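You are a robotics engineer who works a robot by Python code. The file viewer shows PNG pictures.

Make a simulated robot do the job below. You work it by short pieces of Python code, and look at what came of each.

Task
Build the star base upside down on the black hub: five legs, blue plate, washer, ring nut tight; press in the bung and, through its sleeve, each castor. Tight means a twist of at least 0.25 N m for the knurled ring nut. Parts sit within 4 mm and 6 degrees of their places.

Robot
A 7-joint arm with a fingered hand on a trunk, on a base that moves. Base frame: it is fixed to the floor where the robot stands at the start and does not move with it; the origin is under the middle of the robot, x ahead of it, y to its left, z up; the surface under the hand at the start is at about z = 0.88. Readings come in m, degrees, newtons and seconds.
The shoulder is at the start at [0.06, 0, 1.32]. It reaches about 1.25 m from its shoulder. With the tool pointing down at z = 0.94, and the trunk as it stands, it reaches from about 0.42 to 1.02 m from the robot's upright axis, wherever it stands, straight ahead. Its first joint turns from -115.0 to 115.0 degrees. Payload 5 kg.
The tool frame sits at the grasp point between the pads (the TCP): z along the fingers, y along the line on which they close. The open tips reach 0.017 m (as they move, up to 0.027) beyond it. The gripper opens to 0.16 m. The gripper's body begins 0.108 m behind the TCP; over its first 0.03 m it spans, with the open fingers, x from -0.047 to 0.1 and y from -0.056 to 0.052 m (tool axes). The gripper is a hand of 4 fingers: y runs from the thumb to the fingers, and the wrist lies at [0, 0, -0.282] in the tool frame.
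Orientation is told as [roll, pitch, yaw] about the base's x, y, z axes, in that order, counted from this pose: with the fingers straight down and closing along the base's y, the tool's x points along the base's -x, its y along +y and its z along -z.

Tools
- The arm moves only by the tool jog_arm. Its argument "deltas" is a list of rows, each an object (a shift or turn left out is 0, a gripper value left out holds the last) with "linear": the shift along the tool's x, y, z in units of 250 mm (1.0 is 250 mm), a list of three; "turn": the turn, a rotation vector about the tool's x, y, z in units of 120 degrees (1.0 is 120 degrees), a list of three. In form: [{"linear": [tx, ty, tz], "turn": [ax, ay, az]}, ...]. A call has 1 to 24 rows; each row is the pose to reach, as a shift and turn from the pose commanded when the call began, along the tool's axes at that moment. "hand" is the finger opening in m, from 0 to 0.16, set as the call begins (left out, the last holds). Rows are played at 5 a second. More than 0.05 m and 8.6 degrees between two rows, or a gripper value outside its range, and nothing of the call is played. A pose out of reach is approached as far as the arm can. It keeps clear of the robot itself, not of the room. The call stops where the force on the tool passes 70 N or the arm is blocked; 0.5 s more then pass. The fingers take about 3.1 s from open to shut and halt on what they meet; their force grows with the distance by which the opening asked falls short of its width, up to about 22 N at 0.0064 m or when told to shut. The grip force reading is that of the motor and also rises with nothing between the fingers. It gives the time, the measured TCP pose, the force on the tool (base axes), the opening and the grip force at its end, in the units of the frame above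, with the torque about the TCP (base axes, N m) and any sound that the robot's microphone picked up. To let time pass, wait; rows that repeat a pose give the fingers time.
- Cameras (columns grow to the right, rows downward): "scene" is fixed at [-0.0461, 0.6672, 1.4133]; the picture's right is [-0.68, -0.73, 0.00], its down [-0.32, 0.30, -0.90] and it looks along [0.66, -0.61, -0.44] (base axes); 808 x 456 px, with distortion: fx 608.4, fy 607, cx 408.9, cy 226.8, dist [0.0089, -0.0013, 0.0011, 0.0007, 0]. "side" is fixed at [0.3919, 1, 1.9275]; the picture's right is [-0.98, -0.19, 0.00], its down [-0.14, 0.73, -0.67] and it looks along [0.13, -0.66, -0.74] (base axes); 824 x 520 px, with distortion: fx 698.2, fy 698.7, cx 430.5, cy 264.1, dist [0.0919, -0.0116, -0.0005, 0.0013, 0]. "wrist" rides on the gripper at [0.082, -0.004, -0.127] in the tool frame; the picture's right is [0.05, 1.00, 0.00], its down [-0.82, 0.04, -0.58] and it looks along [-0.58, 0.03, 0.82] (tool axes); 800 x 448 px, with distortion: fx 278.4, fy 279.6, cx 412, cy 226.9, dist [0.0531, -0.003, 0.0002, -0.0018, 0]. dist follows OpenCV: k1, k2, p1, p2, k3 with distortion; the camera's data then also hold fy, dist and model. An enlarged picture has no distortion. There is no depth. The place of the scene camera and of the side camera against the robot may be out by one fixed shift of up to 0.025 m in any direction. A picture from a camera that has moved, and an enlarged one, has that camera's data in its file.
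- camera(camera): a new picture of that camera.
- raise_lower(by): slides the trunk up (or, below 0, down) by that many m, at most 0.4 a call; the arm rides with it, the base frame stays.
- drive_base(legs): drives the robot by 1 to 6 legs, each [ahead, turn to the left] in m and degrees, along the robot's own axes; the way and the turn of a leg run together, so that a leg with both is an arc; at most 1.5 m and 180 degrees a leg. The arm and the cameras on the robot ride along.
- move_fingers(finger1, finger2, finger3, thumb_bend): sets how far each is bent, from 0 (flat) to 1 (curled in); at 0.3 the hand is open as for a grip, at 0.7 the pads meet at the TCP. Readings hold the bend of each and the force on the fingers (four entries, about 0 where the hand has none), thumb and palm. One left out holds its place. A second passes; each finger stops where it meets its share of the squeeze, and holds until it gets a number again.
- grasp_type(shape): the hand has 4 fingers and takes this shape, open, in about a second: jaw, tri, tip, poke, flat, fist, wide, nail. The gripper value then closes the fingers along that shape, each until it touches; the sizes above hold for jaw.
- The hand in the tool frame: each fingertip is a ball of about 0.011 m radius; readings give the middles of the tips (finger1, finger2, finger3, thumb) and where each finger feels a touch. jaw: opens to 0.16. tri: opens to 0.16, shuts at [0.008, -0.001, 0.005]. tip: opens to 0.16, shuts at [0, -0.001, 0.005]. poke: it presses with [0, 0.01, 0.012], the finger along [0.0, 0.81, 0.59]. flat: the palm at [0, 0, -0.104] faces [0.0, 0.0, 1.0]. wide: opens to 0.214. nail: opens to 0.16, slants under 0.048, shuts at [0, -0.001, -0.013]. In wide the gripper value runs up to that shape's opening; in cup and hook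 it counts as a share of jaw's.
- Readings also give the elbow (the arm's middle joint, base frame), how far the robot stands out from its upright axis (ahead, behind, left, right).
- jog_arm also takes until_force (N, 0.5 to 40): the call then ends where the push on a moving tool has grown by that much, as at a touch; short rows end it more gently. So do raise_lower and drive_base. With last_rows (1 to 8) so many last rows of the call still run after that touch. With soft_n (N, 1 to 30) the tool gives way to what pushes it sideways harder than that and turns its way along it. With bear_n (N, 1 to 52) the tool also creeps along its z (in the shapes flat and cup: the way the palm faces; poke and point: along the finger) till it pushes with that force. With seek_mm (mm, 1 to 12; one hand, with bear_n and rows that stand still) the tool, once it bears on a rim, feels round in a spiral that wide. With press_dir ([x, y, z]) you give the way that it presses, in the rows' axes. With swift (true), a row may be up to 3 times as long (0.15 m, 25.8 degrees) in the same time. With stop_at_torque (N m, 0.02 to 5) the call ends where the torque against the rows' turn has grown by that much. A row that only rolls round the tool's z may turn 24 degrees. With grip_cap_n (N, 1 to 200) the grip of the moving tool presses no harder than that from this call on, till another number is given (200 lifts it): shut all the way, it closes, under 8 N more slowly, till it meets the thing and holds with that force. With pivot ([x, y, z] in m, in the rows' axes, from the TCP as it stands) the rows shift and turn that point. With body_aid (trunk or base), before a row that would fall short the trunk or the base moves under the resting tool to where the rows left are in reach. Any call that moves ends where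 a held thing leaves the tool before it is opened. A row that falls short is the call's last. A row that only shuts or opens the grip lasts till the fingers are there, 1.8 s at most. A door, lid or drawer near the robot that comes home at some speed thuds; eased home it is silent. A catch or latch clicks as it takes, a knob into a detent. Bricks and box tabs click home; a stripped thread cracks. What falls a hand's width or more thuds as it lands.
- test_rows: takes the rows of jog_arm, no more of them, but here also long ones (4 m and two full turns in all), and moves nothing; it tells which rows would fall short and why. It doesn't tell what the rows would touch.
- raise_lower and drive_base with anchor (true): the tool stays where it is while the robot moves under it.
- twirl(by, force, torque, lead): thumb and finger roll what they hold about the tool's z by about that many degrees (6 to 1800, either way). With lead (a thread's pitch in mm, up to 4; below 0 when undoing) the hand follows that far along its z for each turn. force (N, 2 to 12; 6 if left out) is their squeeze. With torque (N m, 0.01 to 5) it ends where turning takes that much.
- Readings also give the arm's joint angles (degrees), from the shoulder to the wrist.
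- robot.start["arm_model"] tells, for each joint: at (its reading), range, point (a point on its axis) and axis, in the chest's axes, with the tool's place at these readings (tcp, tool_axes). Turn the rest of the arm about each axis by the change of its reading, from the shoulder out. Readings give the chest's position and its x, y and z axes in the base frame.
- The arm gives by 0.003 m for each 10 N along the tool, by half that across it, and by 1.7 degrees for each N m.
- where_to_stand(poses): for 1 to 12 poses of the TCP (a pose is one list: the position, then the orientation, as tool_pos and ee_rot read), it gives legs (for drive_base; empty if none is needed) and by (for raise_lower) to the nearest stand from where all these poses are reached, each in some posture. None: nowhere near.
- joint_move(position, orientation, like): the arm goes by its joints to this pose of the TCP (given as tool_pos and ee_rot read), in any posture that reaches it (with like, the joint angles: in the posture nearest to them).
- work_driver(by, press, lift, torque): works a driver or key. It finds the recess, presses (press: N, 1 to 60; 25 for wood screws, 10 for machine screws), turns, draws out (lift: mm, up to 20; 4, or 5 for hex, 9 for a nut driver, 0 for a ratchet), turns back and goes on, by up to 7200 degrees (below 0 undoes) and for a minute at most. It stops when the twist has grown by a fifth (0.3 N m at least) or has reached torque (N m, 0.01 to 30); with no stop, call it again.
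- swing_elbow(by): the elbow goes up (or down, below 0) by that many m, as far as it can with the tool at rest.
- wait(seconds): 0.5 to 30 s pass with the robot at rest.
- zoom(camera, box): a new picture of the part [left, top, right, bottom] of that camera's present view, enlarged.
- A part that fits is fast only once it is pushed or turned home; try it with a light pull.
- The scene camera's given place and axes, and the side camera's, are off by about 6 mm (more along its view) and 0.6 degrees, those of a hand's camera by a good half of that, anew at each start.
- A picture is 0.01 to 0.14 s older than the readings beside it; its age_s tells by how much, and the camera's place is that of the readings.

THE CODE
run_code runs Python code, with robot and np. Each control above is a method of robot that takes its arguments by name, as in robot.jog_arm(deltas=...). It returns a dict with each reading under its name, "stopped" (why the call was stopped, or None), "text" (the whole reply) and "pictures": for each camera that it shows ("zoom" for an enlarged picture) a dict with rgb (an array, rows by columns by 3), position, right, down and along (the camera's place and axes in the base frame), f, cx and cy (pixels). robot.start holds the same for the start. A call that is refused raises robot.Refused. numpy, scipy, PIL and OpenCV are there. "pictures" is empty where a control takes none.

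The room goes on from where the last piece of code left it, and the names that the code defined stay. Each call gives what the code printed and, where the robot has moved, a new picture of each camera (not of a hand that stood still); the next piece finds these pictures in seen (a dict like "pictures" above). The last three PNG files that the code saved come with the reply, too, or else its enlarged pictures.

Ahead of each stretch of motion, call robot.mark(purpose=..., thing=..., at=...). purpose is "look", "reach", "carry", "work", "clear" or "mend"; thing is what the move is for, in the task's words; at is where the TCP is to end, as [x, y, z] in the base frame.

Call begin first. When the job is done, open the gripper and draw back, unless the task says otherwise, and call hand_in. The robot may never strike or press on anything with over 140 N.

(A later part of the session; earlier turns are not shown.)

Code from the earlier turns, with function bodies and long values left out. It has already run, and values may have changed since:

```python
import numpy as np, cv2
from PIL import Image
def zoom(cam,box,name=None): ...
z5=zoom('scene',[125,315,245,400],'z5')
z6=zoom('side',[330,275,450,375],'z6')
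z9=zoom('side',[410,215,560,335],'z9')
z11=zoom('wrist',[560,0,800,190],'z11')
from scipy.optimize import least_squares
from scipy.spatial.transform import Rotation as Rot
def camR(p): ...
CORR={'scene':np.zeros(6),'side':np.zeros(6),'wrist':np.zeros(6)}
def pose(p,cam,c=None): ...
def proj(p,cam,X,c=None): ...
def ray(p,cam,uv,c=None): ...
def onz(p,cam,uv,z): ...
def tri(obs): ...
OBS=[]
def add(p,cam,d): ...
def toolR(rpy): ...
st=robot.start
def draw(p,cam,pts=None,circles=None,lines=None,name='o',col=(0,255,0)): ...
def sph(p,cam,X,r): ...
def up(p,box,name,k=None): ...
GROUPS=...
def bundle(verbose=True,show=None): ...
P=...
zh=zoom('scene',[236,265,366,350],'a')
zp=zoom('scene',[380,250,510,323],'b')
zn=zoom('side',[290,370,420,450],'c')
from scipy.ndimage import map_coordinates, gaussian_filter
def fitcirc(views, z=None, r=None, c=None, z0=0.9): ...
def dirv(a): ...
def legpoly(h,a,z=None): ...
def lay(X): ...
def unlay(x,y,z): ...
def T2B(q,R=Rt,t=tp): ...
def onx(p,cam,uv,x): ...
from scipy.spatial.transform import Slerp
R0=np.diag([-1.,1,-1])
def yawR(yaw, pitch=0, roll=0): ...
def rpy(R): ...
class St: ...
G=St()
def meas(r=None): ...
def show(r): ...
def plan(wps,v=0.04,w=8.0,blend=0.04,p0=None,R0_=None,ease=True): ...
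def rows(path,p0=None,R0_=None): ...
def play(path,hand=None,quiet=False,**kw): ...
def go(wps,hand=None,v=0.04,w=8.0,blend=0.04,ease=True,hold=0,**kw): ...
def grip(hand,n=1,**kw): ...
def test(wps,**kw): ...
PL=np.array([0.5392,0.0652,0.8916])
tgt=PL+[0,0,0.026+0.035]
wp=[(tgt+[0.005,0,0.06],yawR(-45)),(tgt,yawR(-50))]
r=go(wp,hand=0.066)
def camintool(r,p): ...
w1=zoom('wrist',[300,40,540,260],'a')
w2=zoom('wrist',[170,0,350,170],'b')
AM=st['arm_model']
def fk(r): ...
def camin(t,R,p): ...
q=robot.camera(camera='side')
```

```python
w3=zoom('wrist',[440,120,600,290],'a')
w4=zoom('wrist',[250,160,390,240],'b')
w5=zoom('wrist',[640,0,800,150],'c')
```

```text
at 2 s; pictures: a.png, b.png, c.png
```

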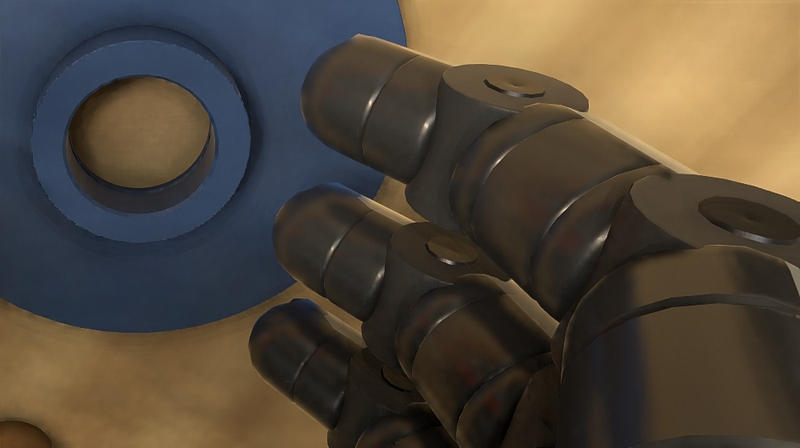

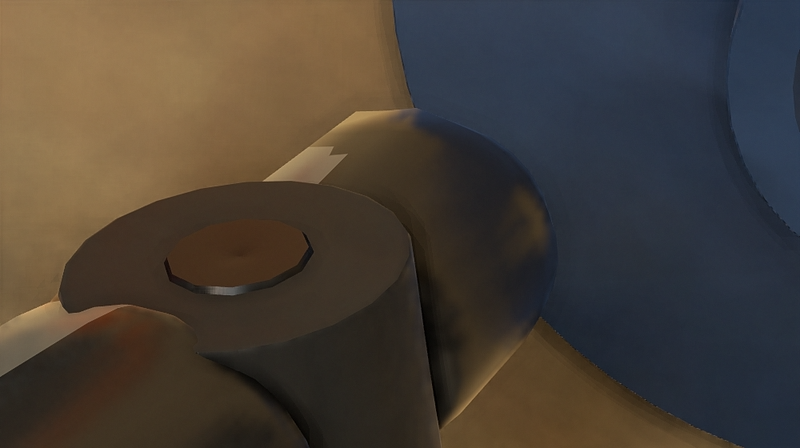

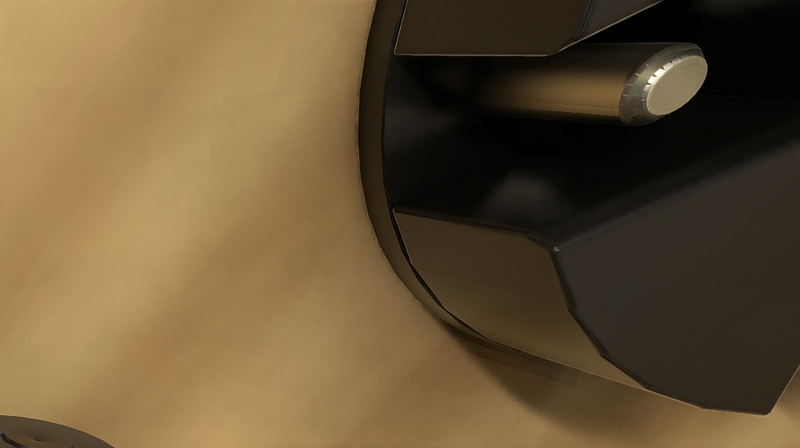

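```python
NOMp=np.array([0.082,-0.004,-0.127])
NOMR=Rot.from_rotvec([-28.11,-26.72,84.1],degrees=True).as_matrix()
class Shot:
    def __init__(s,r,p,cmd=None):
        s.r={k:v for k,v in r.items() if k!='pictures'}; s.cp=np.array(p['position'],float); s.cR=camR(p); s.cmd=cmd; s.d=np.zeros(6); s.prior()
    def prior(s):
        t1,R1=meas(s.r); t3,R3=fk(s.r); R2=s.cR@NOMR.T
        s.R0=Rot.from_matrix([R1,R2,R3]).mean().as_matrix()
        t2=s.cp-R2@NOMp
        s.ts=np.array([t1,t2,t3]); s.t0=s.ts.mean(0)
    def T(s,d=None):
        d=s.d if d is None else d
        return s.t0+d[:3],Rot.from_rotvec(d[3:]).as_matrix()@s.R0
SH=[Shot(st,st['pictures']['wrist']),Shot(r,w1,(G.p.copy(),G.R.copy()))]
for k,p,c,uv in OBS:
    if c=='wrist': p['shot']=SH[0]
st['pictures']['wrist']['shot']=SH[0]
for p in (w1,w2,w3,w4,w5): p['shot']=SH[1]
def camT(c=None):
    c=CORR['wrist'] if c is None else c
    return NOMR@Rot.from_rotvec(c[3:]).as_matrix(), NOMp+c[:3]
def pose(p,cam,c=None):
    if cam=='tool': return camT(c)
    if cam=='wrist':
        Rc,tc=camT(c); t,R=p['shot'].T(); return R@Rc,t+R@tc
    c=CORR[cam] if c is None else c
    if '_R' not in p: p['_R']=camR(p)
    return p['_R']@Rot.from_rotvec(c[3:]).as_matrix(),np.array(p['position'],float)+c[:3]
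def shot(p=None):
    if SH[-1].r['t']!=G.r['t']:
        p=p or robot.camera(camera='wrist')['pictures']['wrist']
        SH.append(Shot(G.r,p,(G.p.copy(),G.R.copy())))
    return SH[-1]
def zoom(cam,box,name=None):
    p=robot.zoom(camera=cam,box=[int(round(b)) for b in box])['pictures']['zoom']
    if name: Image.fromarray(p['rgb']).save(name+'.png')
    if cam=='wrist': p['shot']=shot(p)
    return p
def rays(p,cam,uvs):
    R,t=pose(p,cam); uvs=np.atleast_2d(np.array(uvs,float))
    if 'dist' in p:
        K=np.array([[p['f'],0,p['cx']],[0,p['fy'],p['cy']],[0,0,1]]); xy=cv2.undistortPoints(uvs[:,None,:],K,np.array(p['dist']))[:,0]
    else: xy=(uvs-[p['cx'],p['cy']])/p['f']
    d=np.c_[xy,np.ones(len(xy))]@R.T; return t,d/np.linalg.norm(d,axis=1)[:,None]
CIRC=[]  # (centre name, radius name, pic, cam, uvs)
TIPS=[]  # (shot, finger index, pic, cam, uvs)
RAD={'tip':0.0105,'thumb':0.012}
TIPS+=[(SH[1],0,w3,'tool',[(300,93),(306,72),(322,52),(305,120),(320,139)]),(SH[1],1,w3,'tool',[(272,233),(277,212),(292,196),(278,257),(292,276)]),
       (SH[1],2,w3,'tool',[(248,342),(253,323),(266,310),(253,363),(265,380)]),(SH[1],3,w4,'tool',[(557,250),(547,197),(515,156),(470,129),(548,300)]),
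       (SH[0],0,z11,'tool',[(232,380),(240,352),(262,331),(298,320),(238,405)])]
add(w5,'wrist',dict(pD=(675,84))); add(w2,'wrist',dict(v5=(336,334),v4=(369,71)))
OBS=[o for o in OBS if o[0] not in ('plate','wash','post')]
CIRC+=[('boss','boss',w1,'wrist',[(315,270),(487,270),(402,191),(402,349)]),('boss','boss',zp,'scene',[(260,166),(471,166),(365,113),(365,220)]),('boss','boss',z9,'side',[(211,143),(327,143),(269,101),(269,187)]),
 ('platet','plate',w1,'wrist',[(191,230),(610,195),(402,19),(402,419),(260,77),(545,75)]),('platet','plate',zp,'scene',[(101,207),(629,212),(365,77),(365,353)]),('platet','plate',z9,'side',[(122,163),(415,163),(269,57),(269,271)]),
 ('nut','nut',z5,'scene',[(321,303),(569,250),(480,203),(405,352)]),('nut','nut',zn,'side',[(431,285),(648,270),(545,182),(535,372)]),
 ('wash','wash',z5,'scene',[(184,148),(410,104),(335,61),(255,188)]),('wash','wash',zn,'side',[(121,228),(329,212),(232,130),(215,311)]),
 ('post','postin',zh,'scene',[(337,39),(444,37),(392,11),(392,64)]),('post','postin',z6,'side',[(361,151),(444,151),(402,120),(402,184)])]
P.update(boss=np.array([0.5392,0.0652,0.9044]),platet=np.array([0.5392,0.0652,0.8916]),nut=np.array([0.5968,0.4559,0.9046]))
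RAD.update(boss=0.0273,plate=0.0688,nut=0.028,wash=0.027,postin=0.014)
CORR['wrist']=np.zeros(6)
ZFIX=[]
def bundle(show=(),verbose=True):
    names=sorted({o[0] for o in OBS if sum(q[0]==o[0] for q in OBS)>1}|{c[0] for c in CIRC})
    X0=np.array([P[n] if n in P else tri([(p,c,uv) for k,p,c,uv in OBS if k==n]) for n in names]); idx={n:i for i,n in enumerate(names)}
    pics={}
    for k,p,c,uv in OBS:
        if k in idx: pics.setdefault(id(p),(p,c,[],[])); pics[id(p)][2].append(idx[k]); pics[id(p)][3].append(uv)
    shots=[s for s in SH if any(p.get('shot') is s for p,_,_,_ in pics.values()) or any(c[2].get('shot') is s for c in CIRC) or any(t[0] is s and t[3]!='tool' for t in TIPS)]
    rn=sorted(RAD); ns=len(shots)
    def put(v):
        CORR['scene'],CORR['side'],CORR['wrist']=v[0:6],v[6:12],v[12:18]
        for i,s in enumerate(shots): s.d=v[21+6*i:27+6*i]
        o=21+6*ns
        for i,n in enumerate(rn): RAD[n]=v[o+i]
        return v[o+len(rn):].reshape(-1,3)
    def res(v):
        X=put(v); sh=v[18:21]; r=[]
        for p,c,ii,uv in pics.values(): r.append(((proj(p,c,X[ii])-np.array(uv))/p.get('sig',1.0)).ravel())
        for cn,ran,p,c,uv in CIRC:
            t,d=rays(p,c,uv); x=X[idx[cn]]; s=(x[2]-t[2])/d[:,2]; q=t+d*s[:,None]
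            r.append((np.linalg.norm((q-x)[:,:2],axis=1)-RAD[ran])/(1.3*s/p['f'])*min(1,np.sqrt(6/len(uv))))
        for s,i,p,c,uv in TIPS:
            t,d=rays(p,c,uv); x=np.array(s.r['fingertips'][i])
            if c!='tool': tt,RR=s.T(); x=RR@x+tt
            r.append((np.linalg.norm(np.cross(d,x-t),axis=1)-RAD['thumb' if i==3 else 'tip'])/0.001)
        for c in ('scene','side'): r+=[(CORR[c][:3]-sh)/0.006,CORR[c][3:]/np.radians(0.6)]
        r+=[sh/0.012,CORR['wrist'][:3]/0.003,CORR['wrist'][3:]/np.radians(0.35),[(RAD['tip']-0.011)/0.0005,(RAD['thumb']-0.0125)/0.001]]
        for s in shots: r+=[s.d[:3]/0.0007,s.d[3:]/np.radians(0.1)]
        for g in GROUPS:
            z=X[[idx[n] for n in g if n in idx],2]; r.append((z-z.mean())/0.0002)
        for n,z,sg in ZFIX: r.append([(X[idx[n],2]-z)/sg])
        return np.concatenate(r)
    v0=np.r_[CORR['scene'],CORR['side'],CORR['wrist'],0,0,0,np.ravel([s.d for s in shots]),[RAD[n] for n in rn],X0.ravel()]
    s=least_squares(res,v0,x_scale=1e-3,max_nfev=25); X=put(s.x)
    P.update({n:X[i].copy() for n,i in idx.items()})
    if verbose:
        sd=np.sqrt(np.diag(np.linalg.pinv(s.jac.T@s.jac)))
        for c in CORR: print(c,np.round(CORR[c][:3]*1000,1),np.round(np.degrees(CORR[c][3:]),2))
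        print('wrist sd',np.round(sd[12:15]*1000,1),np.round(np.degrees(sd[15:18]),2),'rms',round(np.sqrt(np.mean(s.fun**2)),2),'max',round(np.abs(s.fun).max(),1))
        print({k:round(v*1000,1) for k,v in RAD.items()}); print('shots',[(np.round(q.d[:3]*1000,1).tolist(),np.round(np.degrees(q.d[3:]),2).tolist()) for q in shots[-4:]])
        for n in show: print(n,P[n],np.round(sd[21+6*ns+len(rn)+3*idx[n]:][:3]*1000,1))
bundle(['boss','platet','nut','wash','post','pA','pD','h1','s1','v5','notch'])
print(SH[1].ts,SH[1].T()[0],rpy(SH[1].T()[1]))
```

```text
scene [13.  10.3 -9.1] [-0.19  0.63  0.02]
side [  2.2  10.8 -15.7] [ 0.   -0.23 -0.24]
wrist [-1.4 -1.   2.9] [-0.53  0.27 -0.14]
wrist sd [0.7 0.7 1.1] [0.15 0.17 0.18] rms 0.52 max 1.9
{'tip': np.float64(10.6), 'thumb': np.float64(12.7), 'boss': np.float64(26.9), 'plate': np.float64(68.0), 'nut': np.float64(27.6), 'wash': np.float64(26.8), 'postin': np.float64(14.0)}
shots [([-0.4, -0.3, 0.3], [0.01, -0.03, -0.0]), ([0.4, 0.2, -0.3], [0.0, -0.02, 0.03])]
boss [0.5414 0.0662 0.9079] [0.9 0.8 1.6]
platet [0.5415 0.0659 0.8955] [0.9 0.8 1.6]
nut [0.5982 0.4527 0.908 ] [1.6 1.8 1.6]
wash [0.6823 0.452  0.9064] [1.7 1.8 1.6]
post [0.6168 0.2763 0.9676] [1.2 1.2 1.4]
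pA [0.6615 0.3071 0.9253] [1.3 1.3 1.5]
pD [0.6003 0.2247 0.9253] [1.  0.9 1.5]
h1 [0.7303 0.0044 0.9317] [1.2 0.9 1.5]
s1 [ 0.7841 -0.1664  0.9252] [1.7 1.4 1.5]
v5 [0.4467 0.0241 0.9206] [0.9 1.1 1.5]
notch [0.6454 0.4716 0.892 ] [1.8 1.9 1.7]
[[0.5366 0.0629 0.9499]
 [0.5375 0.06   0.9509]
 [0.5385 0.0628 0.951 ]] [0.5379 0.0621 0.9503] [ -0.1961   0.1288 -50.0617]
at 2 s; pictures: none, as the robot has not moved
```

```python
def sync(): G.p=shot().T()[0].copy()
def slow(path_end,n,step): return [(path_end[0]+np.array([0,0,-step*(i+1)]),path_end[1]) for i in range(n)]
sync()
c=P['boss'].copy(); zt=P['platet'][2]+0.0185
tgt=np.r_[c[:2],zt]+G.R[:,1]*0.0008
path=plan([(tgt+[0,0,0.018],None),(tgt+[0,0,0.003],None)],v=0.012,blend=0.01)
path+=slow(path[-1],7,0.001)
robot.mark(purpose='reach',thing='blue plate',at=tgt.tolist())
r=play(path,until_force=2.5)
print(tgt,r['fingertips'])
print(r['text'])
```

```text
t 5.6 stop: stopped in row 11: the force on the tool changed by as much as was asked; the commanded pose now lies on the row's line, as far along as the tool got | pos [0.5424, 0.0695, 0.9153] rot [-0.1, 0.1, -50.0] | F [0.5, 0.0, 0.6] T [-0.02, -0.02, 0.0] | w 0.0663 grip 0.1 ff [0.0, 0.1, 0.5, 0.0, 0.0, 0.0]
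   > touch: [-, -, [-0.0334, 0.0433, 0.0188], -]
   > joints allow a turn about the tool's z of: [270.0, -210.0]
   > stopped in row 11: the force on the tool changed by as much as was asked; the commanded pose now lies on the row's line, as far along as the tool got
[0.542  0.0667 0.914 ] [[0.0303, 0.0429, 0.0063], [0.0, 0.0432, 0.0063], [-0.0307, 0.043, 0.006], [-0.0003, -0.0467, 0.004]]
t: 5.6
tool_pos: [0.5424, 0.0695, 0.9153]
ee_rot: [-0.1, 0.1, -50.0]
wrist_force: [0.5, 0.0, 0.6]
wrist_torque: [-0.02, -0.02, 0.0]
width: 0.0663
grip_force: 0.1
shape: jaw
bend: [0.54, 0.54, 0.54, 0.53]
finger forces: [0.0, 0.1, 0.5, 0.0, 0.0, 0.0]
fingertips: [[0.0303, 0.0429, 0.0063], [0.0, 0.0432, 0.0063], [-0.0307, 0.043, 0.006], [-0.0003, -0.0467, 0.004]]
touch: [-, -, [-0.0334, 0.0433, 0.0188], -]
joint angles: [-4.9, 44.4, 3.7, 127.5, -17.1, 8.7, -15.5]
elbow: [0.4428, 0.0377, 1.6469]
joints allow a turn about the tool's z of: [270.0, -210.0]
trunk travel left (down, up): [-0.675, 0.315]
robot x, y, heading: [0.0035, -0.0003, 0.1]
stands out: [0.634, 0.31, 0.35, 0.35]
chest position: [0.0013, -0.0, 1.3198]
chest axes: [[1.0, 0.0, -0.0001], [0.0, 1.0, -0.0001], [0.0001, 0.0001, 1.0]]
stopped in row 11: the force on the tool changed by as much as was asked; the commanded pose now lies on the row's line, as far along as the tool got
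at 6 s; pictures: scene, wrist, side
```

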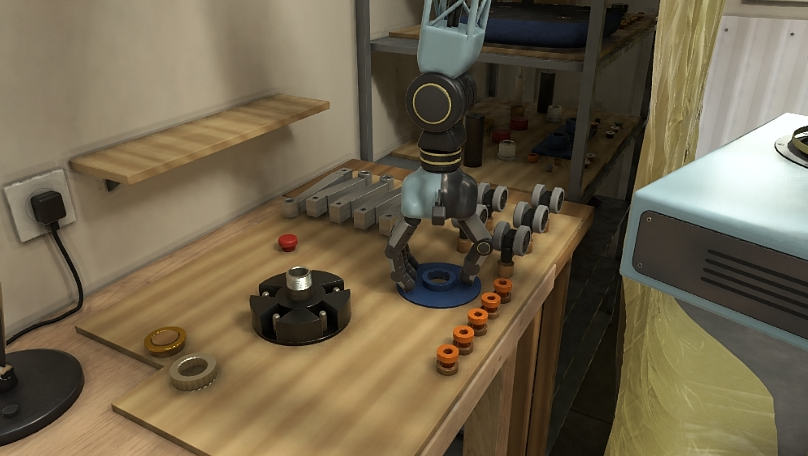

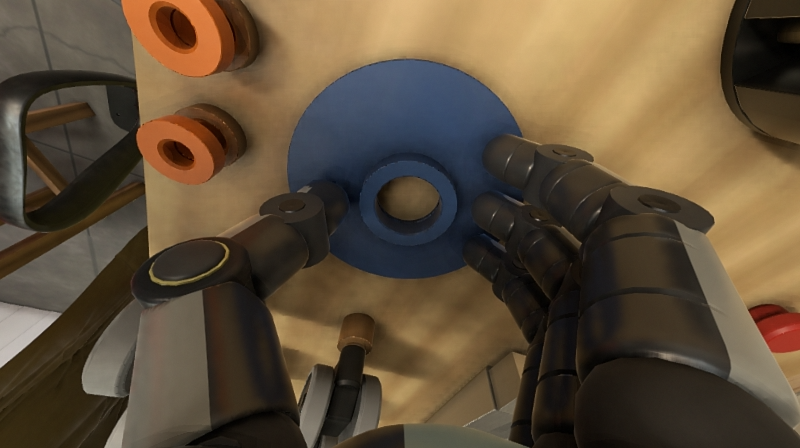

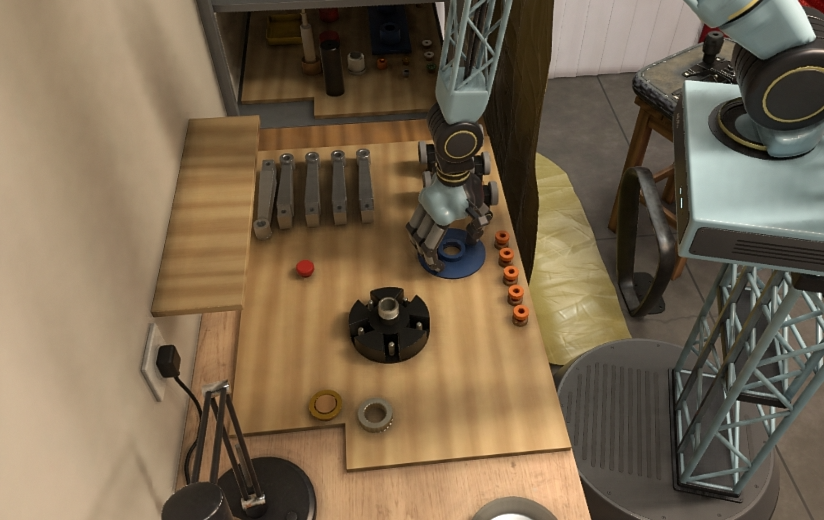

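```python
import re
print(len(path),path[10][0])
def play(path,hand=None,quiet=False,**kw):
    if hand is not None: kw['hand']=hand
    nc=int(np.ceil(len(path)/24)); m=int(np.ceil(len(path)/nc))
    for i in range(0,len(path),m):
        ch=path[i:i+m]; r=robot.jog_arm(deltas=rows(ch),**kw); G.r=r
        G.p,G.R=ch[-1]
        if r['stopped']:
            mm=re.search(r'row (\d+)',r['stopped']); G.p=meas(r)[0]
            G.R=ch[min(int(mm.group(1)),len(ch))-1][1] if mm else meas(r)[1]
            if np.degrees(Rot.from_matrix(G.R.T@meas(r)[1]).magnitude())>0.8: G.R=meas(r)[1]
        elif 'bear_n' in kw or 'soft_n' in kw: G.p=meas(r)[0]
        G.log.append((G.p.copy(),G.R.copy(),{k:v for k,v in r.items() if k!='pictures'}))
        if not quiet: show(r)
        if r['stopped']: break
    return r
G.R=yawR(-50)
def edgecirc(p,cam,c,r,arcs=((0,360),),band=6,n=72,pol=0,up=np.array([0,0,1.])):
    # edge points near the picture of a circle
    e1=np.cross([0,1,0],up); e1/=np.linalg.norm(e1); e2=np.cross(up,e1)
    im=gaussian_filter(p['rgb'].astype(float),(0.8,0.8,0)); out=[]
    for a in np.arange(n)*360/n:
        if not any((a-a0)%360<=(a1-a0) for a0,a1 in arcs): continue
        f=lambda a_,r_: proj(p,cam,c+r_*(np.cos(np.radians(a_))*e1+np.sin(np.radians(a_))*e2))[0]
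        u=f(a,r); tg=f(a+1,r)-f(a-1,r); tg/=np.linalg.norm(tg); nn=np.array([tg[1],-tg[0]])
        if nn@(f(a,r*1.05)-u)<0: nn=-nn
        s=np.arange(-band,band+.01,0.25); pr=0
        for o in (-1.5,0,1.5):
            q=u+np.outer(s,nn)+o*tg
            pr=pr+np.stack([map_coordinates(im[...,k],[q[:,1],q[:,0]],order=1,mode='nearest') for k in range(3)],1)
        if not(3<u[0]<im.shape[1]-3 and 3<u[1]<im.shape[0]-3): continue
        g=np.gradient(pr,axis=0); g=np.linalg.norm(g,axis=1) if pol==0 else pol*g.sum(1)
        k=np.argmax(g)
        if 0<k<len(s)-1: out.append(u+s[k]*nn)
    return np.array(out)
def robcirc(p,cam,uv,z=None,r=None,z0=0.9):
    t,d=rays(p,cam,uv); q=t+d*(((z if z is not None else z0)-t[2])/d[:,2])[:,None]; c0=q.mean(0)
    def f(v):
        zz=z if z is not None else v[2]; rr=r if z is None else v[2]
        q=t+d*((zz-t[2])/d[:,2])[:,None]; return (np.linalg.norm(q[:,:2]-v[:2],axis=1)-rr)*1000
    s=least_squares(f,[c0[0],c0[1],z0 if z is None else np.linalg.norm(q-c0,axis=1).mean()],loss='cauchy',f_scale=0.15,x_scale=1e-3)
    ok=np.abs(s.fun)<max(0.25,2.5*np.median(np.abs(s.fun)))
    return np.r_[s.x[:2],z if z is not None else s.x[2]],(r if z is None else s.x[2]),np.array(uv)[ok]
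def findcirc(p,cam,c,r,fix='z',arcs=((0,360),),bands=(10,4),pol=0,name=None):
    c=np.array(c,float)
    for b in bands:
        uv=edgecirc(p,cam,c,r,arcs,b,pol=pol)
        c,r,uv=robcirc(p,cam,uv,z=c[2]) if fix=='z' else robcirc(p,cam,uv,r=r,z0=c[2])
    if name:
        im=draw(p,cam,circles=[(c,r)],name=None)
        for u in uv: cv2.circle(im,(int(round(u[0])),int(round(u[1]))),2,(255,0,255),-1)
        Image.fromarray(im).save(name+'.png')
    return c,r,uv
w6=zoom('wrist',[270,50,550,290]); print(SH[-1].ts)
c1,r1,uv1=findcirc(w6,'wrist',P['platet'],RAD['plate'],name='a'); print(c1,r1,len(uv1))
c2,r2,uv2=findcirc(w6,'wrist',np.r_[c1[:2],P['boss'][2]],RAD['boss'],bands=(4,3),name='b'); print(c2,r2,len(uv2))
w7=zoom('wrist',[110,0,290,200],'c')
def intool(X,s=None):
    t,R=(s or shot()).T(); return (np.array(X)-t)@R
print(intool(c1),intool(c2))
```

```text
13 [0.542  0.0667 0.912 ]
[[0.5424 0.0695 0.9153]
 [0.5419 0.0675 0.9149]
 [0.5433 0.0696 0.9151]]
[0.5413 0.0666 0.8955] 0.06839586295026907 51
[0.5411 0.0668 0.9079] 0.0269794872924239 69
[-0.001  -0.0024  0.0196] [-0.0007 -0.0024  0.0072]
at 6 s; pictures: a.png, b.png, c.png
```

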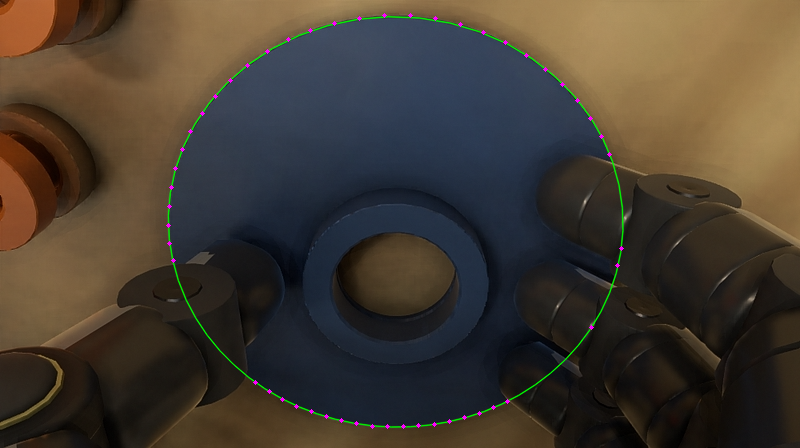

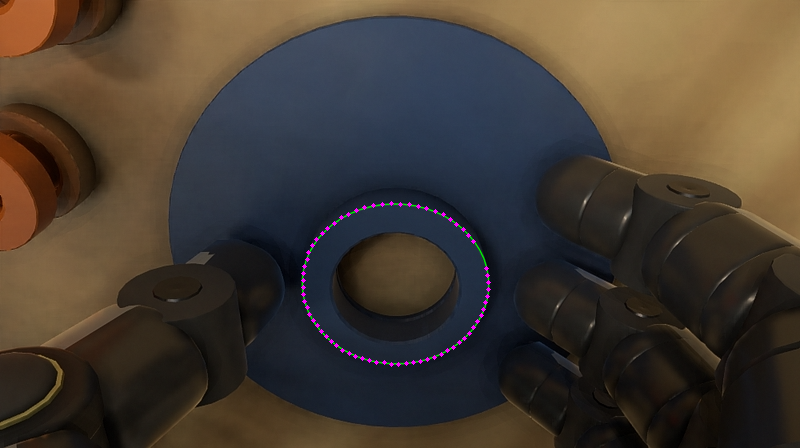

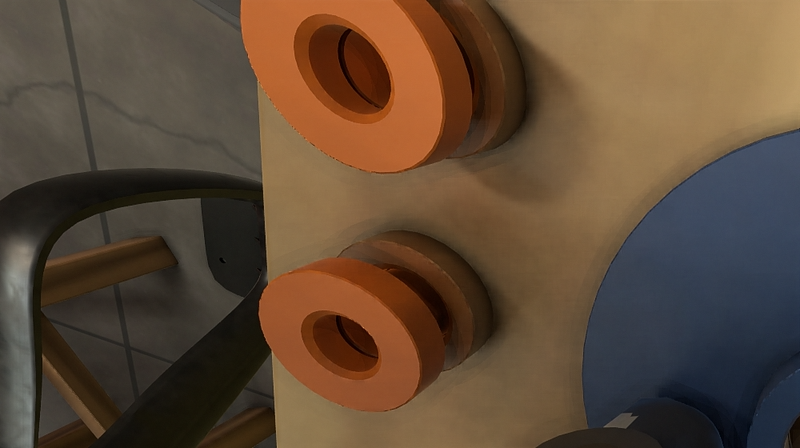

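```python
CIRC+=[('platet','plate',w6,'wrist',uv1),('boss','boss',w6,'wrist',uv2)]
add(w7,'wrist',dict(v5=(342,345),v4=(344,69)))
bundle(['boss','platet','v5'])
print(intool(P['boss']),intool(P['platet']))
sync()
tgt=np.r_[P['boss'][:2],G.p[2]]+G.R[:,1]*0.0008
print(tgt-G.p)
robot.mark(purpose='reach',thing='blue plate',at=tgt.tolist())
r=play([(tgt,G.R)]*4,hand=0.046)
print(r['fingertips'],r.get('touch'))
```

```text
scene [13.5 10.4 -9.1] [-0.2   0.64  0.01]
side [  2.6  10.6 -16.1] [-0.   -0.22 -0.24]
wrist [-1.6 -0.9  3.1] [-0.49  0.28 -0.13]
wrist sd [0.7 0.7 1.1] [0.14 0.17 0.18] rms 0.45 max 1.9
{'tip': np.float64(10.6), 'thumb': np.float64(12.8), 'boss': np.float64(26.9), 'plate': np.float64(67.9), 'nut': np.float64(27.6), 'wash': np.float64(26.8), 'postin': np.float64(14.0)}
shots [([-0.5, -0.1, 0.4], [0.02, -0.04, 0.01]), ([0.2, 0.6, -0.1], [0.01, -0.01, 0.04]), ([0.2, -0.5, -0.3], [0.0, -0.0, -0.02])]
boss [0.5413 0.0666 0.9081] [0.8 0.7 1.3]
platet [0.5414 0.0664 0.8957] [0.8 0.7 1.3]
v5 [0.4468 0.0244 0.9207] [0.9 1.  1.3]
[-0.0004 -0.0023  0.0067] [-0.0007 -0.0023  0.0191]
[-0.0009 -0.0013  0.    ]
t 6.9 stop: None | pos [0.5403, 0.067, 0.9151] rot [0.0, 0.1, -50.0] | F [-1.5, -0.9, 1.2] T [0.02, 0.02, -0.05] | w 0.0462 grip 9.9 ff [0.1, 6.1, 0.0, 0.1, 6.9, 0.0]
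   > mean force: [-0.18, -0.09, 0.63]
   > touch: [-, [0.0007, 0.0296, 0.0091], -, [-0.0011, -0.0247, 0.0072]]
   > joints allow a turn about the tool's z of: [270.0, -210.0]
[[0.03, 0.031, 0.0048], [0.0004, 0.0369, 0.0062], [-0.0301, 0.0311, 0.0041], [0.0004, -0.0335, 0.0019]] [None, [0.0007, 0.0296, 0.0091], None, [-0.0011, -0.0247, 0.0072]]
at 7 s; pictures: scene, wrist, side
```

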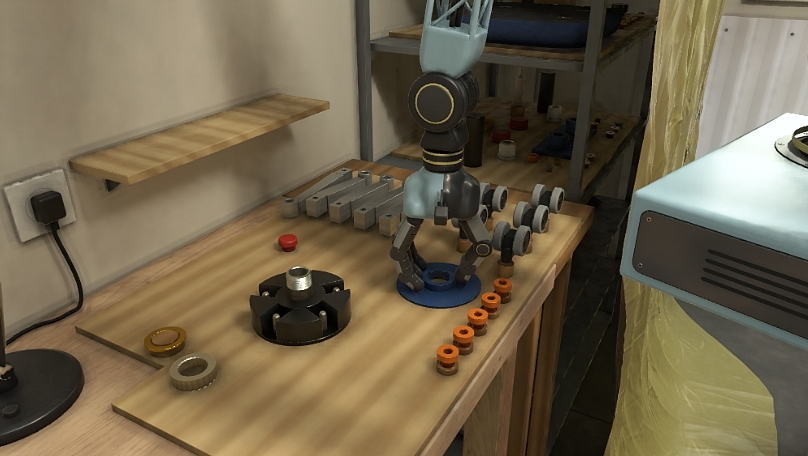

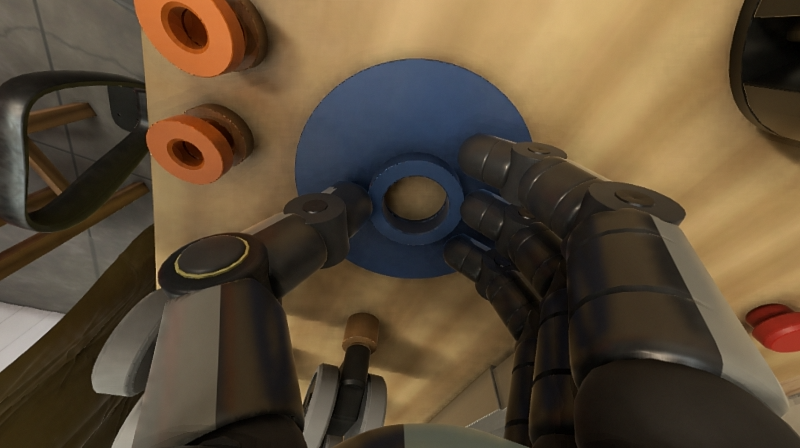

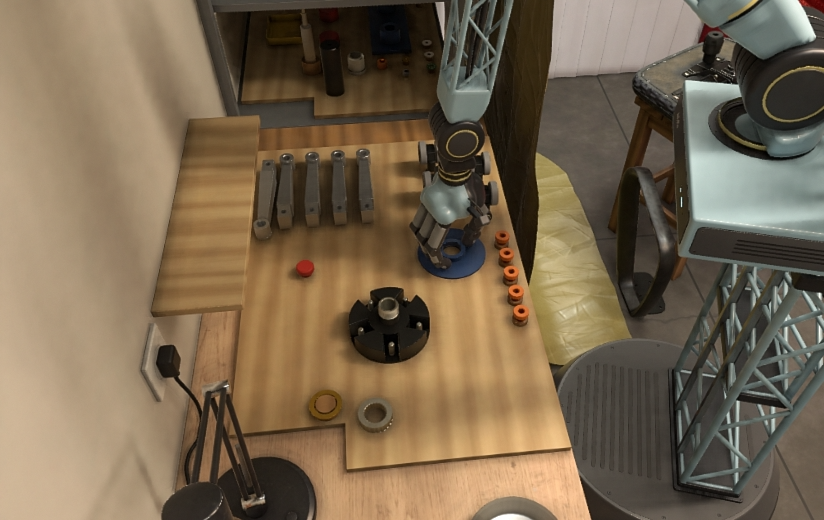

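```python
hubc=np.r_[np.mean([P['p'+k] for k in 'ABCDE'],0)[:2],0]
park=hubc+0.183*dirv(287.4); park[2]=G.p[2]; print(park,hubc)
robot.mark(purpose='carry',thing='blue plate',at=park.tolist())
r=go([(G.p+[0,0,0.012],None),(park+[0,0,0.012],yawR(-62)),(park+[0,0,0.005],None)],v=0.025,blend=0.008,hold=1)
print(r['fingertips'],r.get('touch'))
```

```text
[0.6721 0.1014 0.9148] [0.6173 0.276  0.    ]
t 8.0 stop: stopped in row 4: the held thing left the tool; the commanded pose is now the measured one | pos [0.554, 0.0724, 0.9264] rot [-0.3, 0.2, -51.0] | F [-0.1, 0.7, 0.4] T [0.0, 0.05, -0.02] | w 0.0463 grip 0.2 ff [0.1, 0.0, 0.1, 0.0, 0.1, 0.0]
   > joints allow a turn about the tool's z of: [270.0, -210.0]
   > stopped in row 4: the held thing left the tool; the commanded pose is now the measured one
[[0.0308, 0.0345, 0.006], [-0.0005, 0.0333, 0.0077], [-0.0297, 0.0325, 0.0057], [-0.0006, -0.036, 0.0034]] None
at 8 s; pictures: scene, wrist, side
```

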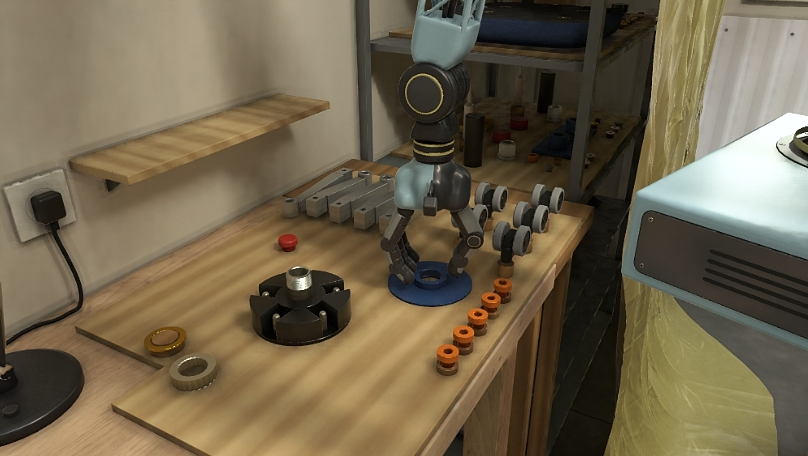

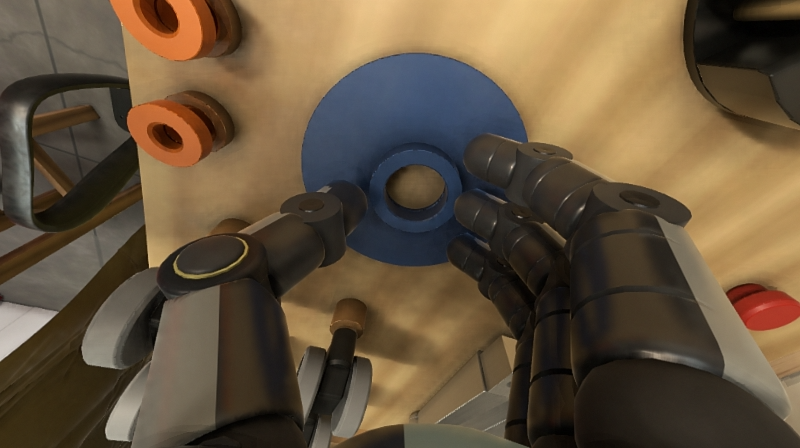

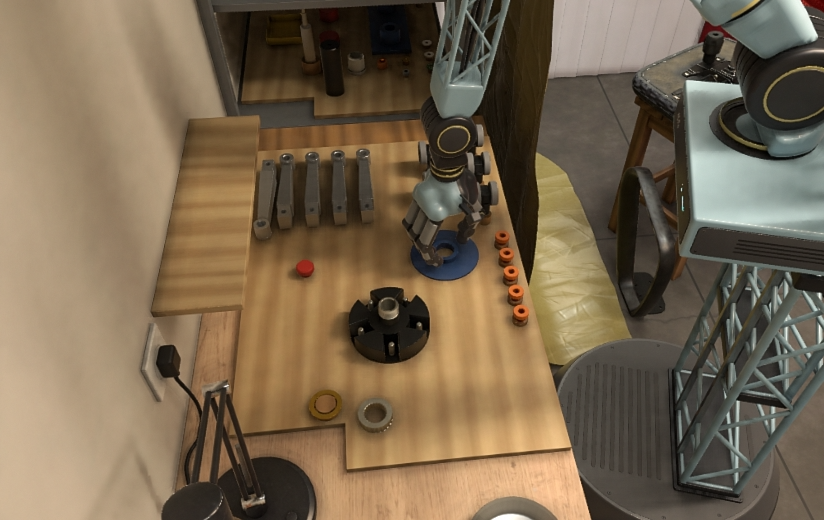

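```python
t,R=shot().T(); tp_=np.array(G.r['fingertips'])@R.T+t
za=zoom('scene',[380,235,480,291])
draw(za,'scene',tp_,lines=[sph(za,'scene',x,0.011) for x in tp_],name='b'); Image.fromarray(za['rgb']).save('a.png')
w8=zoom('wrist',[280,40,560,280])
c0=P['platet']+[0.012,0.006,0]
c1,r1,uv1=findcirc(w8,'wrist',c0,RAD['plate'],bands=(25,10,4)); print(c1,r1,len(uv1))
c2,r2,uv2=findcirc(w8,'wrist',np.r_[c1[:2],P['boss'][2]],RAD['boss'],bands=(4,3),name='c'); print(c2,r2,len(uv2))
print(SH[-1].ts, intool(c2))
```

```text
[0.5544 0.0741 0.8957] 0.06805605585335828 48
[0.5543 0.0742 0.9081] 0.02691617335859885 59
[[0.554  0.0724 0.9264]
 [0.5532 0.072  0.9273]
 [0.5538 0.0723 0.9259]] [0.0011 0.0018 0.0184]
at 8 s; pictures: b.png, a.png, c.png
```

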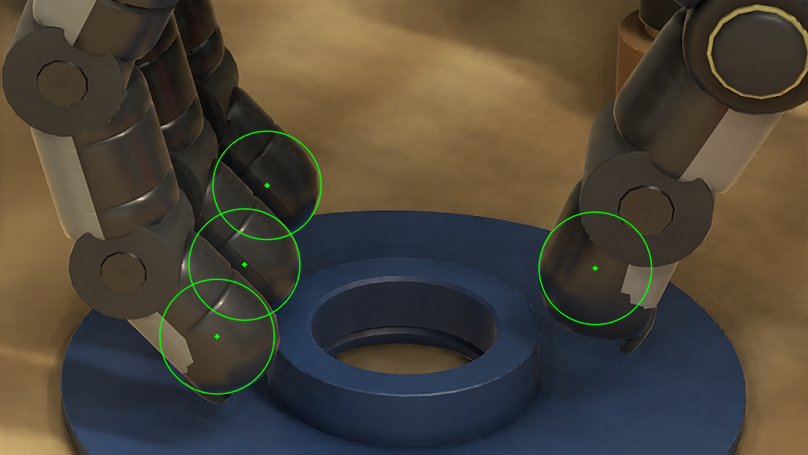

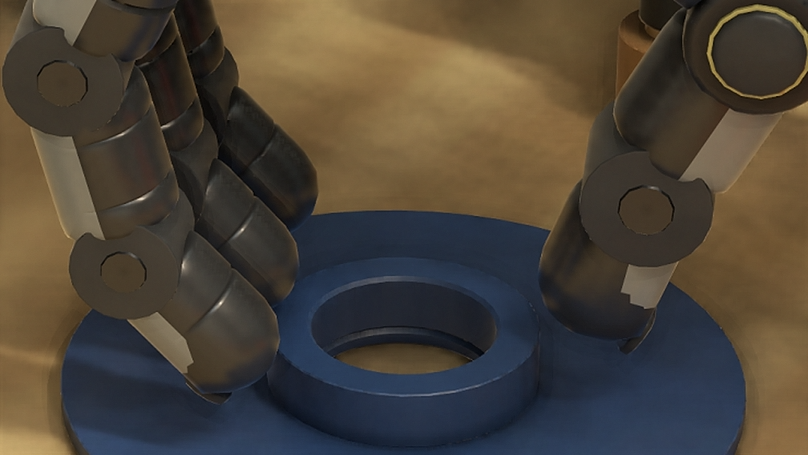

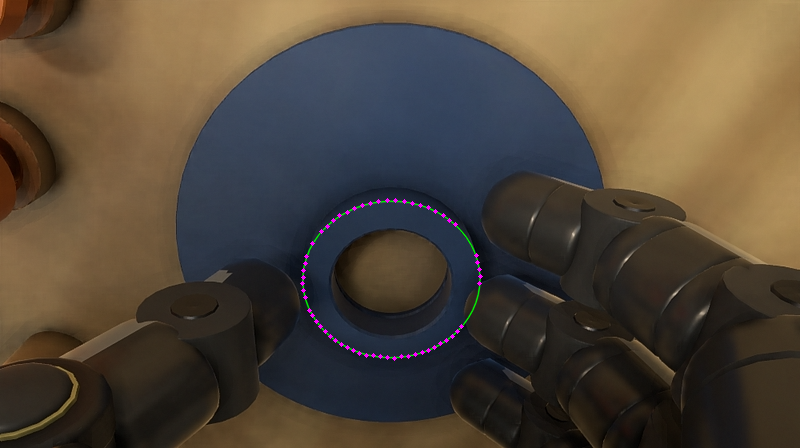

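```python
P['bossnow']=c2.copy(); sync()
Rn=yawR(-51,0,-1.5)
tgt=np.r_[c2[:2],P['platet'][2]+0.0185]+Rn[:,1]*0.0012
path=[(np.r_[tgt[:2],G.p[2]-0.001],Rn),(tgt+[0,0,0.008],Rn),(tgt+[0,0,0.004],Rn),(tgt+[0,0,0.002],Rn)]
path+=slow(path[-1],10,0.001)
robot.mark(purpose='mend',thing='blue plate',at=tgt.tolist())
r=play(path,hand=0.059,until_force=7)
print(r['fingertips'])
w8=zoom('wrist',[280,40,560,280])
c1,r1,uv1=findcirc(w8,'wrist',np.r_[c2[:2],P['platet'][2]],RAD['plate'],fix='r',bands=(12,4)); print(c1,intool(c1))
c3,r3,uv2=findcirc(w8,'wrist',c1+[0,0,0.0124],RAD['boss'],fix='r',bands=(4,3),name='c'); print(c3,intool(c3))
za=zoom('scene',[385,245,485,301],'a')
```

```text
t 9.7 stop: stopped in row 6: the force on the tool changed by as much as was asked; the commanded pose now lies on the row's line, as far along as the tool got | pos [0.5547, 0.0754, 0.9153] rot [1.4, -0.1, -51.0] | F [0.3, 0.7, 0.5] T [-0.06, 0.01, 0.02] | w 0.0582 grip 0.0 ff [0.0, 0.1, 0.0, 0.0, 1.0, 0.1]
   > touch: [-, -, -, [0.0036, -0.0469, 0.018]]
   > joints allow a turn about the tool's z of: [270.0, -210.0]
   > stopped in row 6: the force on the tool changed by as much as was asked; the commanded pose now lies on the row's line, as far along as the tool got
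[[0.0299, 0.0397, 0.0061], [0.0, 0.0388, 0.0072], [-0.0301, 0.0397, 0.0058], [0.0001, -0.0417, 0.0037]]
[0.5532 0.0745 0.8962] [ 0.0006 -0.0016  0.0196]
[0.5533 0.0744 0.908 ] [ 0.0004 -0.0013  0.0078]
at 10 s; pictures: scene, wrist, side, c.png, a.png
```

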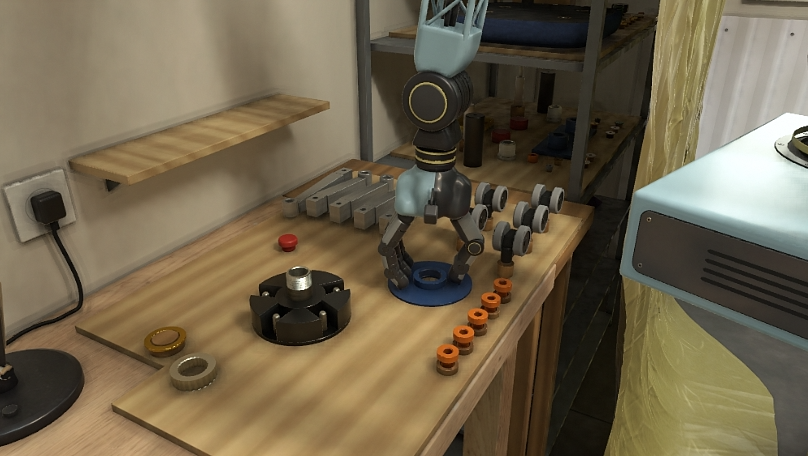

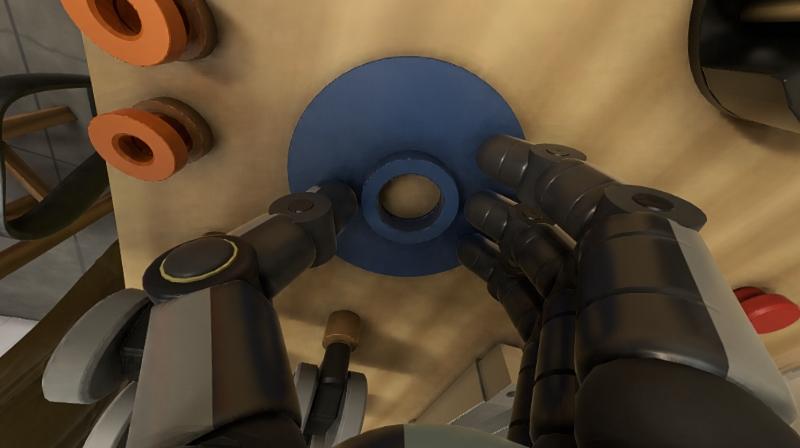

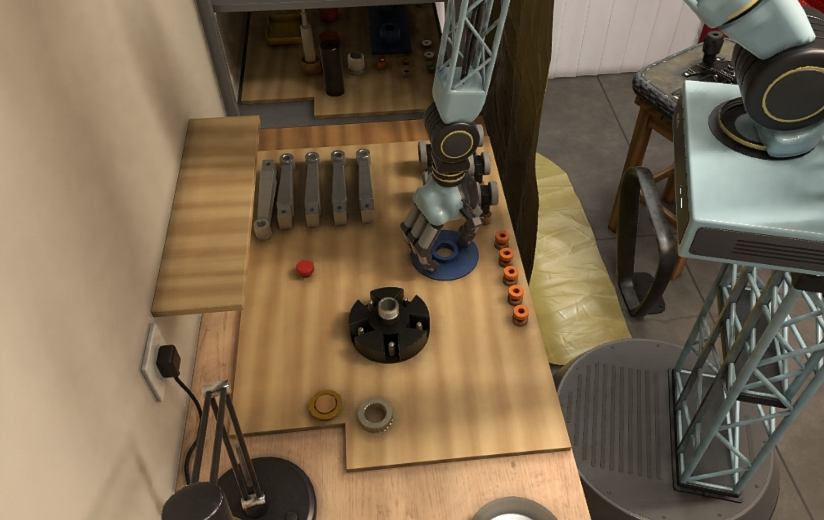

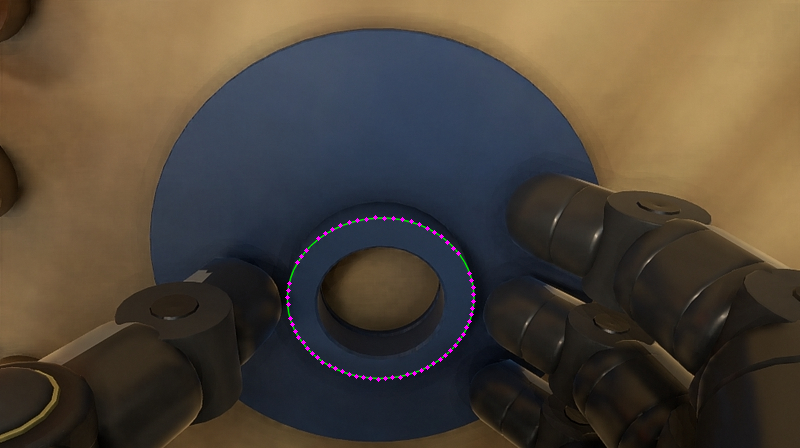

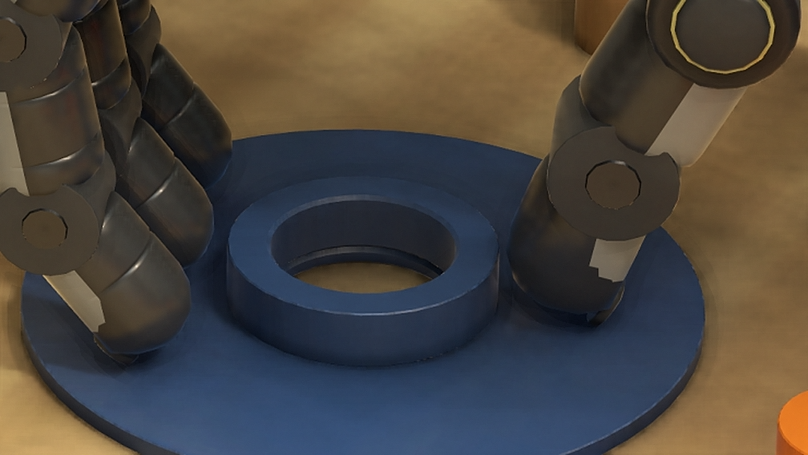

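```python
G.R=Rn; sync()
p0=G.p.copy()
robot.mark(purpose='mend',thing='blue plate',at=(p0-[0,0,0.003]).tolist())
r=play([(p0-[0,0,z],Rn) for z in (0.002,0.003,0.0035,0.0035,0.0035)],hand=0.046)
print(r['fingertips'])
w8=zoom('wrist',[280,40,560,280])
c1,r1,uv1=findcirc(w8,'wrist',c1,RAD['plate'],fix='r',bands=(12,4)); print(c1,intool(c1))
c3,r3,uv2=findcirc(w8,'wrist',c1+[0,0,0.0124],RAD['boss'],fix='r',bands=(4,3),name='c'); print(c3,intool(c3))
za=zoom('scene',[385,245,485,301],'a')
```

```text
t 11.2 stop: None | pos [0.5564, 0.0757, 0.915] rot [1.4, -0.1, -51.0] | F [-0.5, -1.0, 3.9] T [-0.06, 0.1, -0.02] | w 0.0461 grip 3.2 ff [0.0, 3.6, 0.0, 0.0, 9.4, 0.1]
   > mean force: [-1.62, -1.16, 4.25]
   > touch: [-, [0.0008, 0.0273, 0.008], -, [0.0009, -0.0308, 0.0107]]
   > joints allow a turn about the tool's z of: [270.0, -210.0]
[[0.0304, 0.0308, 0.0061], [0.0001, 0.0358, 0.0069], [-0.0299, 0.0304, 0.0068], [-0.0006, -0.035, 0.004]]
[0.5557 0.0764 0.8958] [0.0004 0.0005 0.0191]
[0.5556 0.0763 0.9078] [0.0004 0.0007 0.007 ]
at 11 s; pictures: scene, wrist, side, c.png, a.png
```

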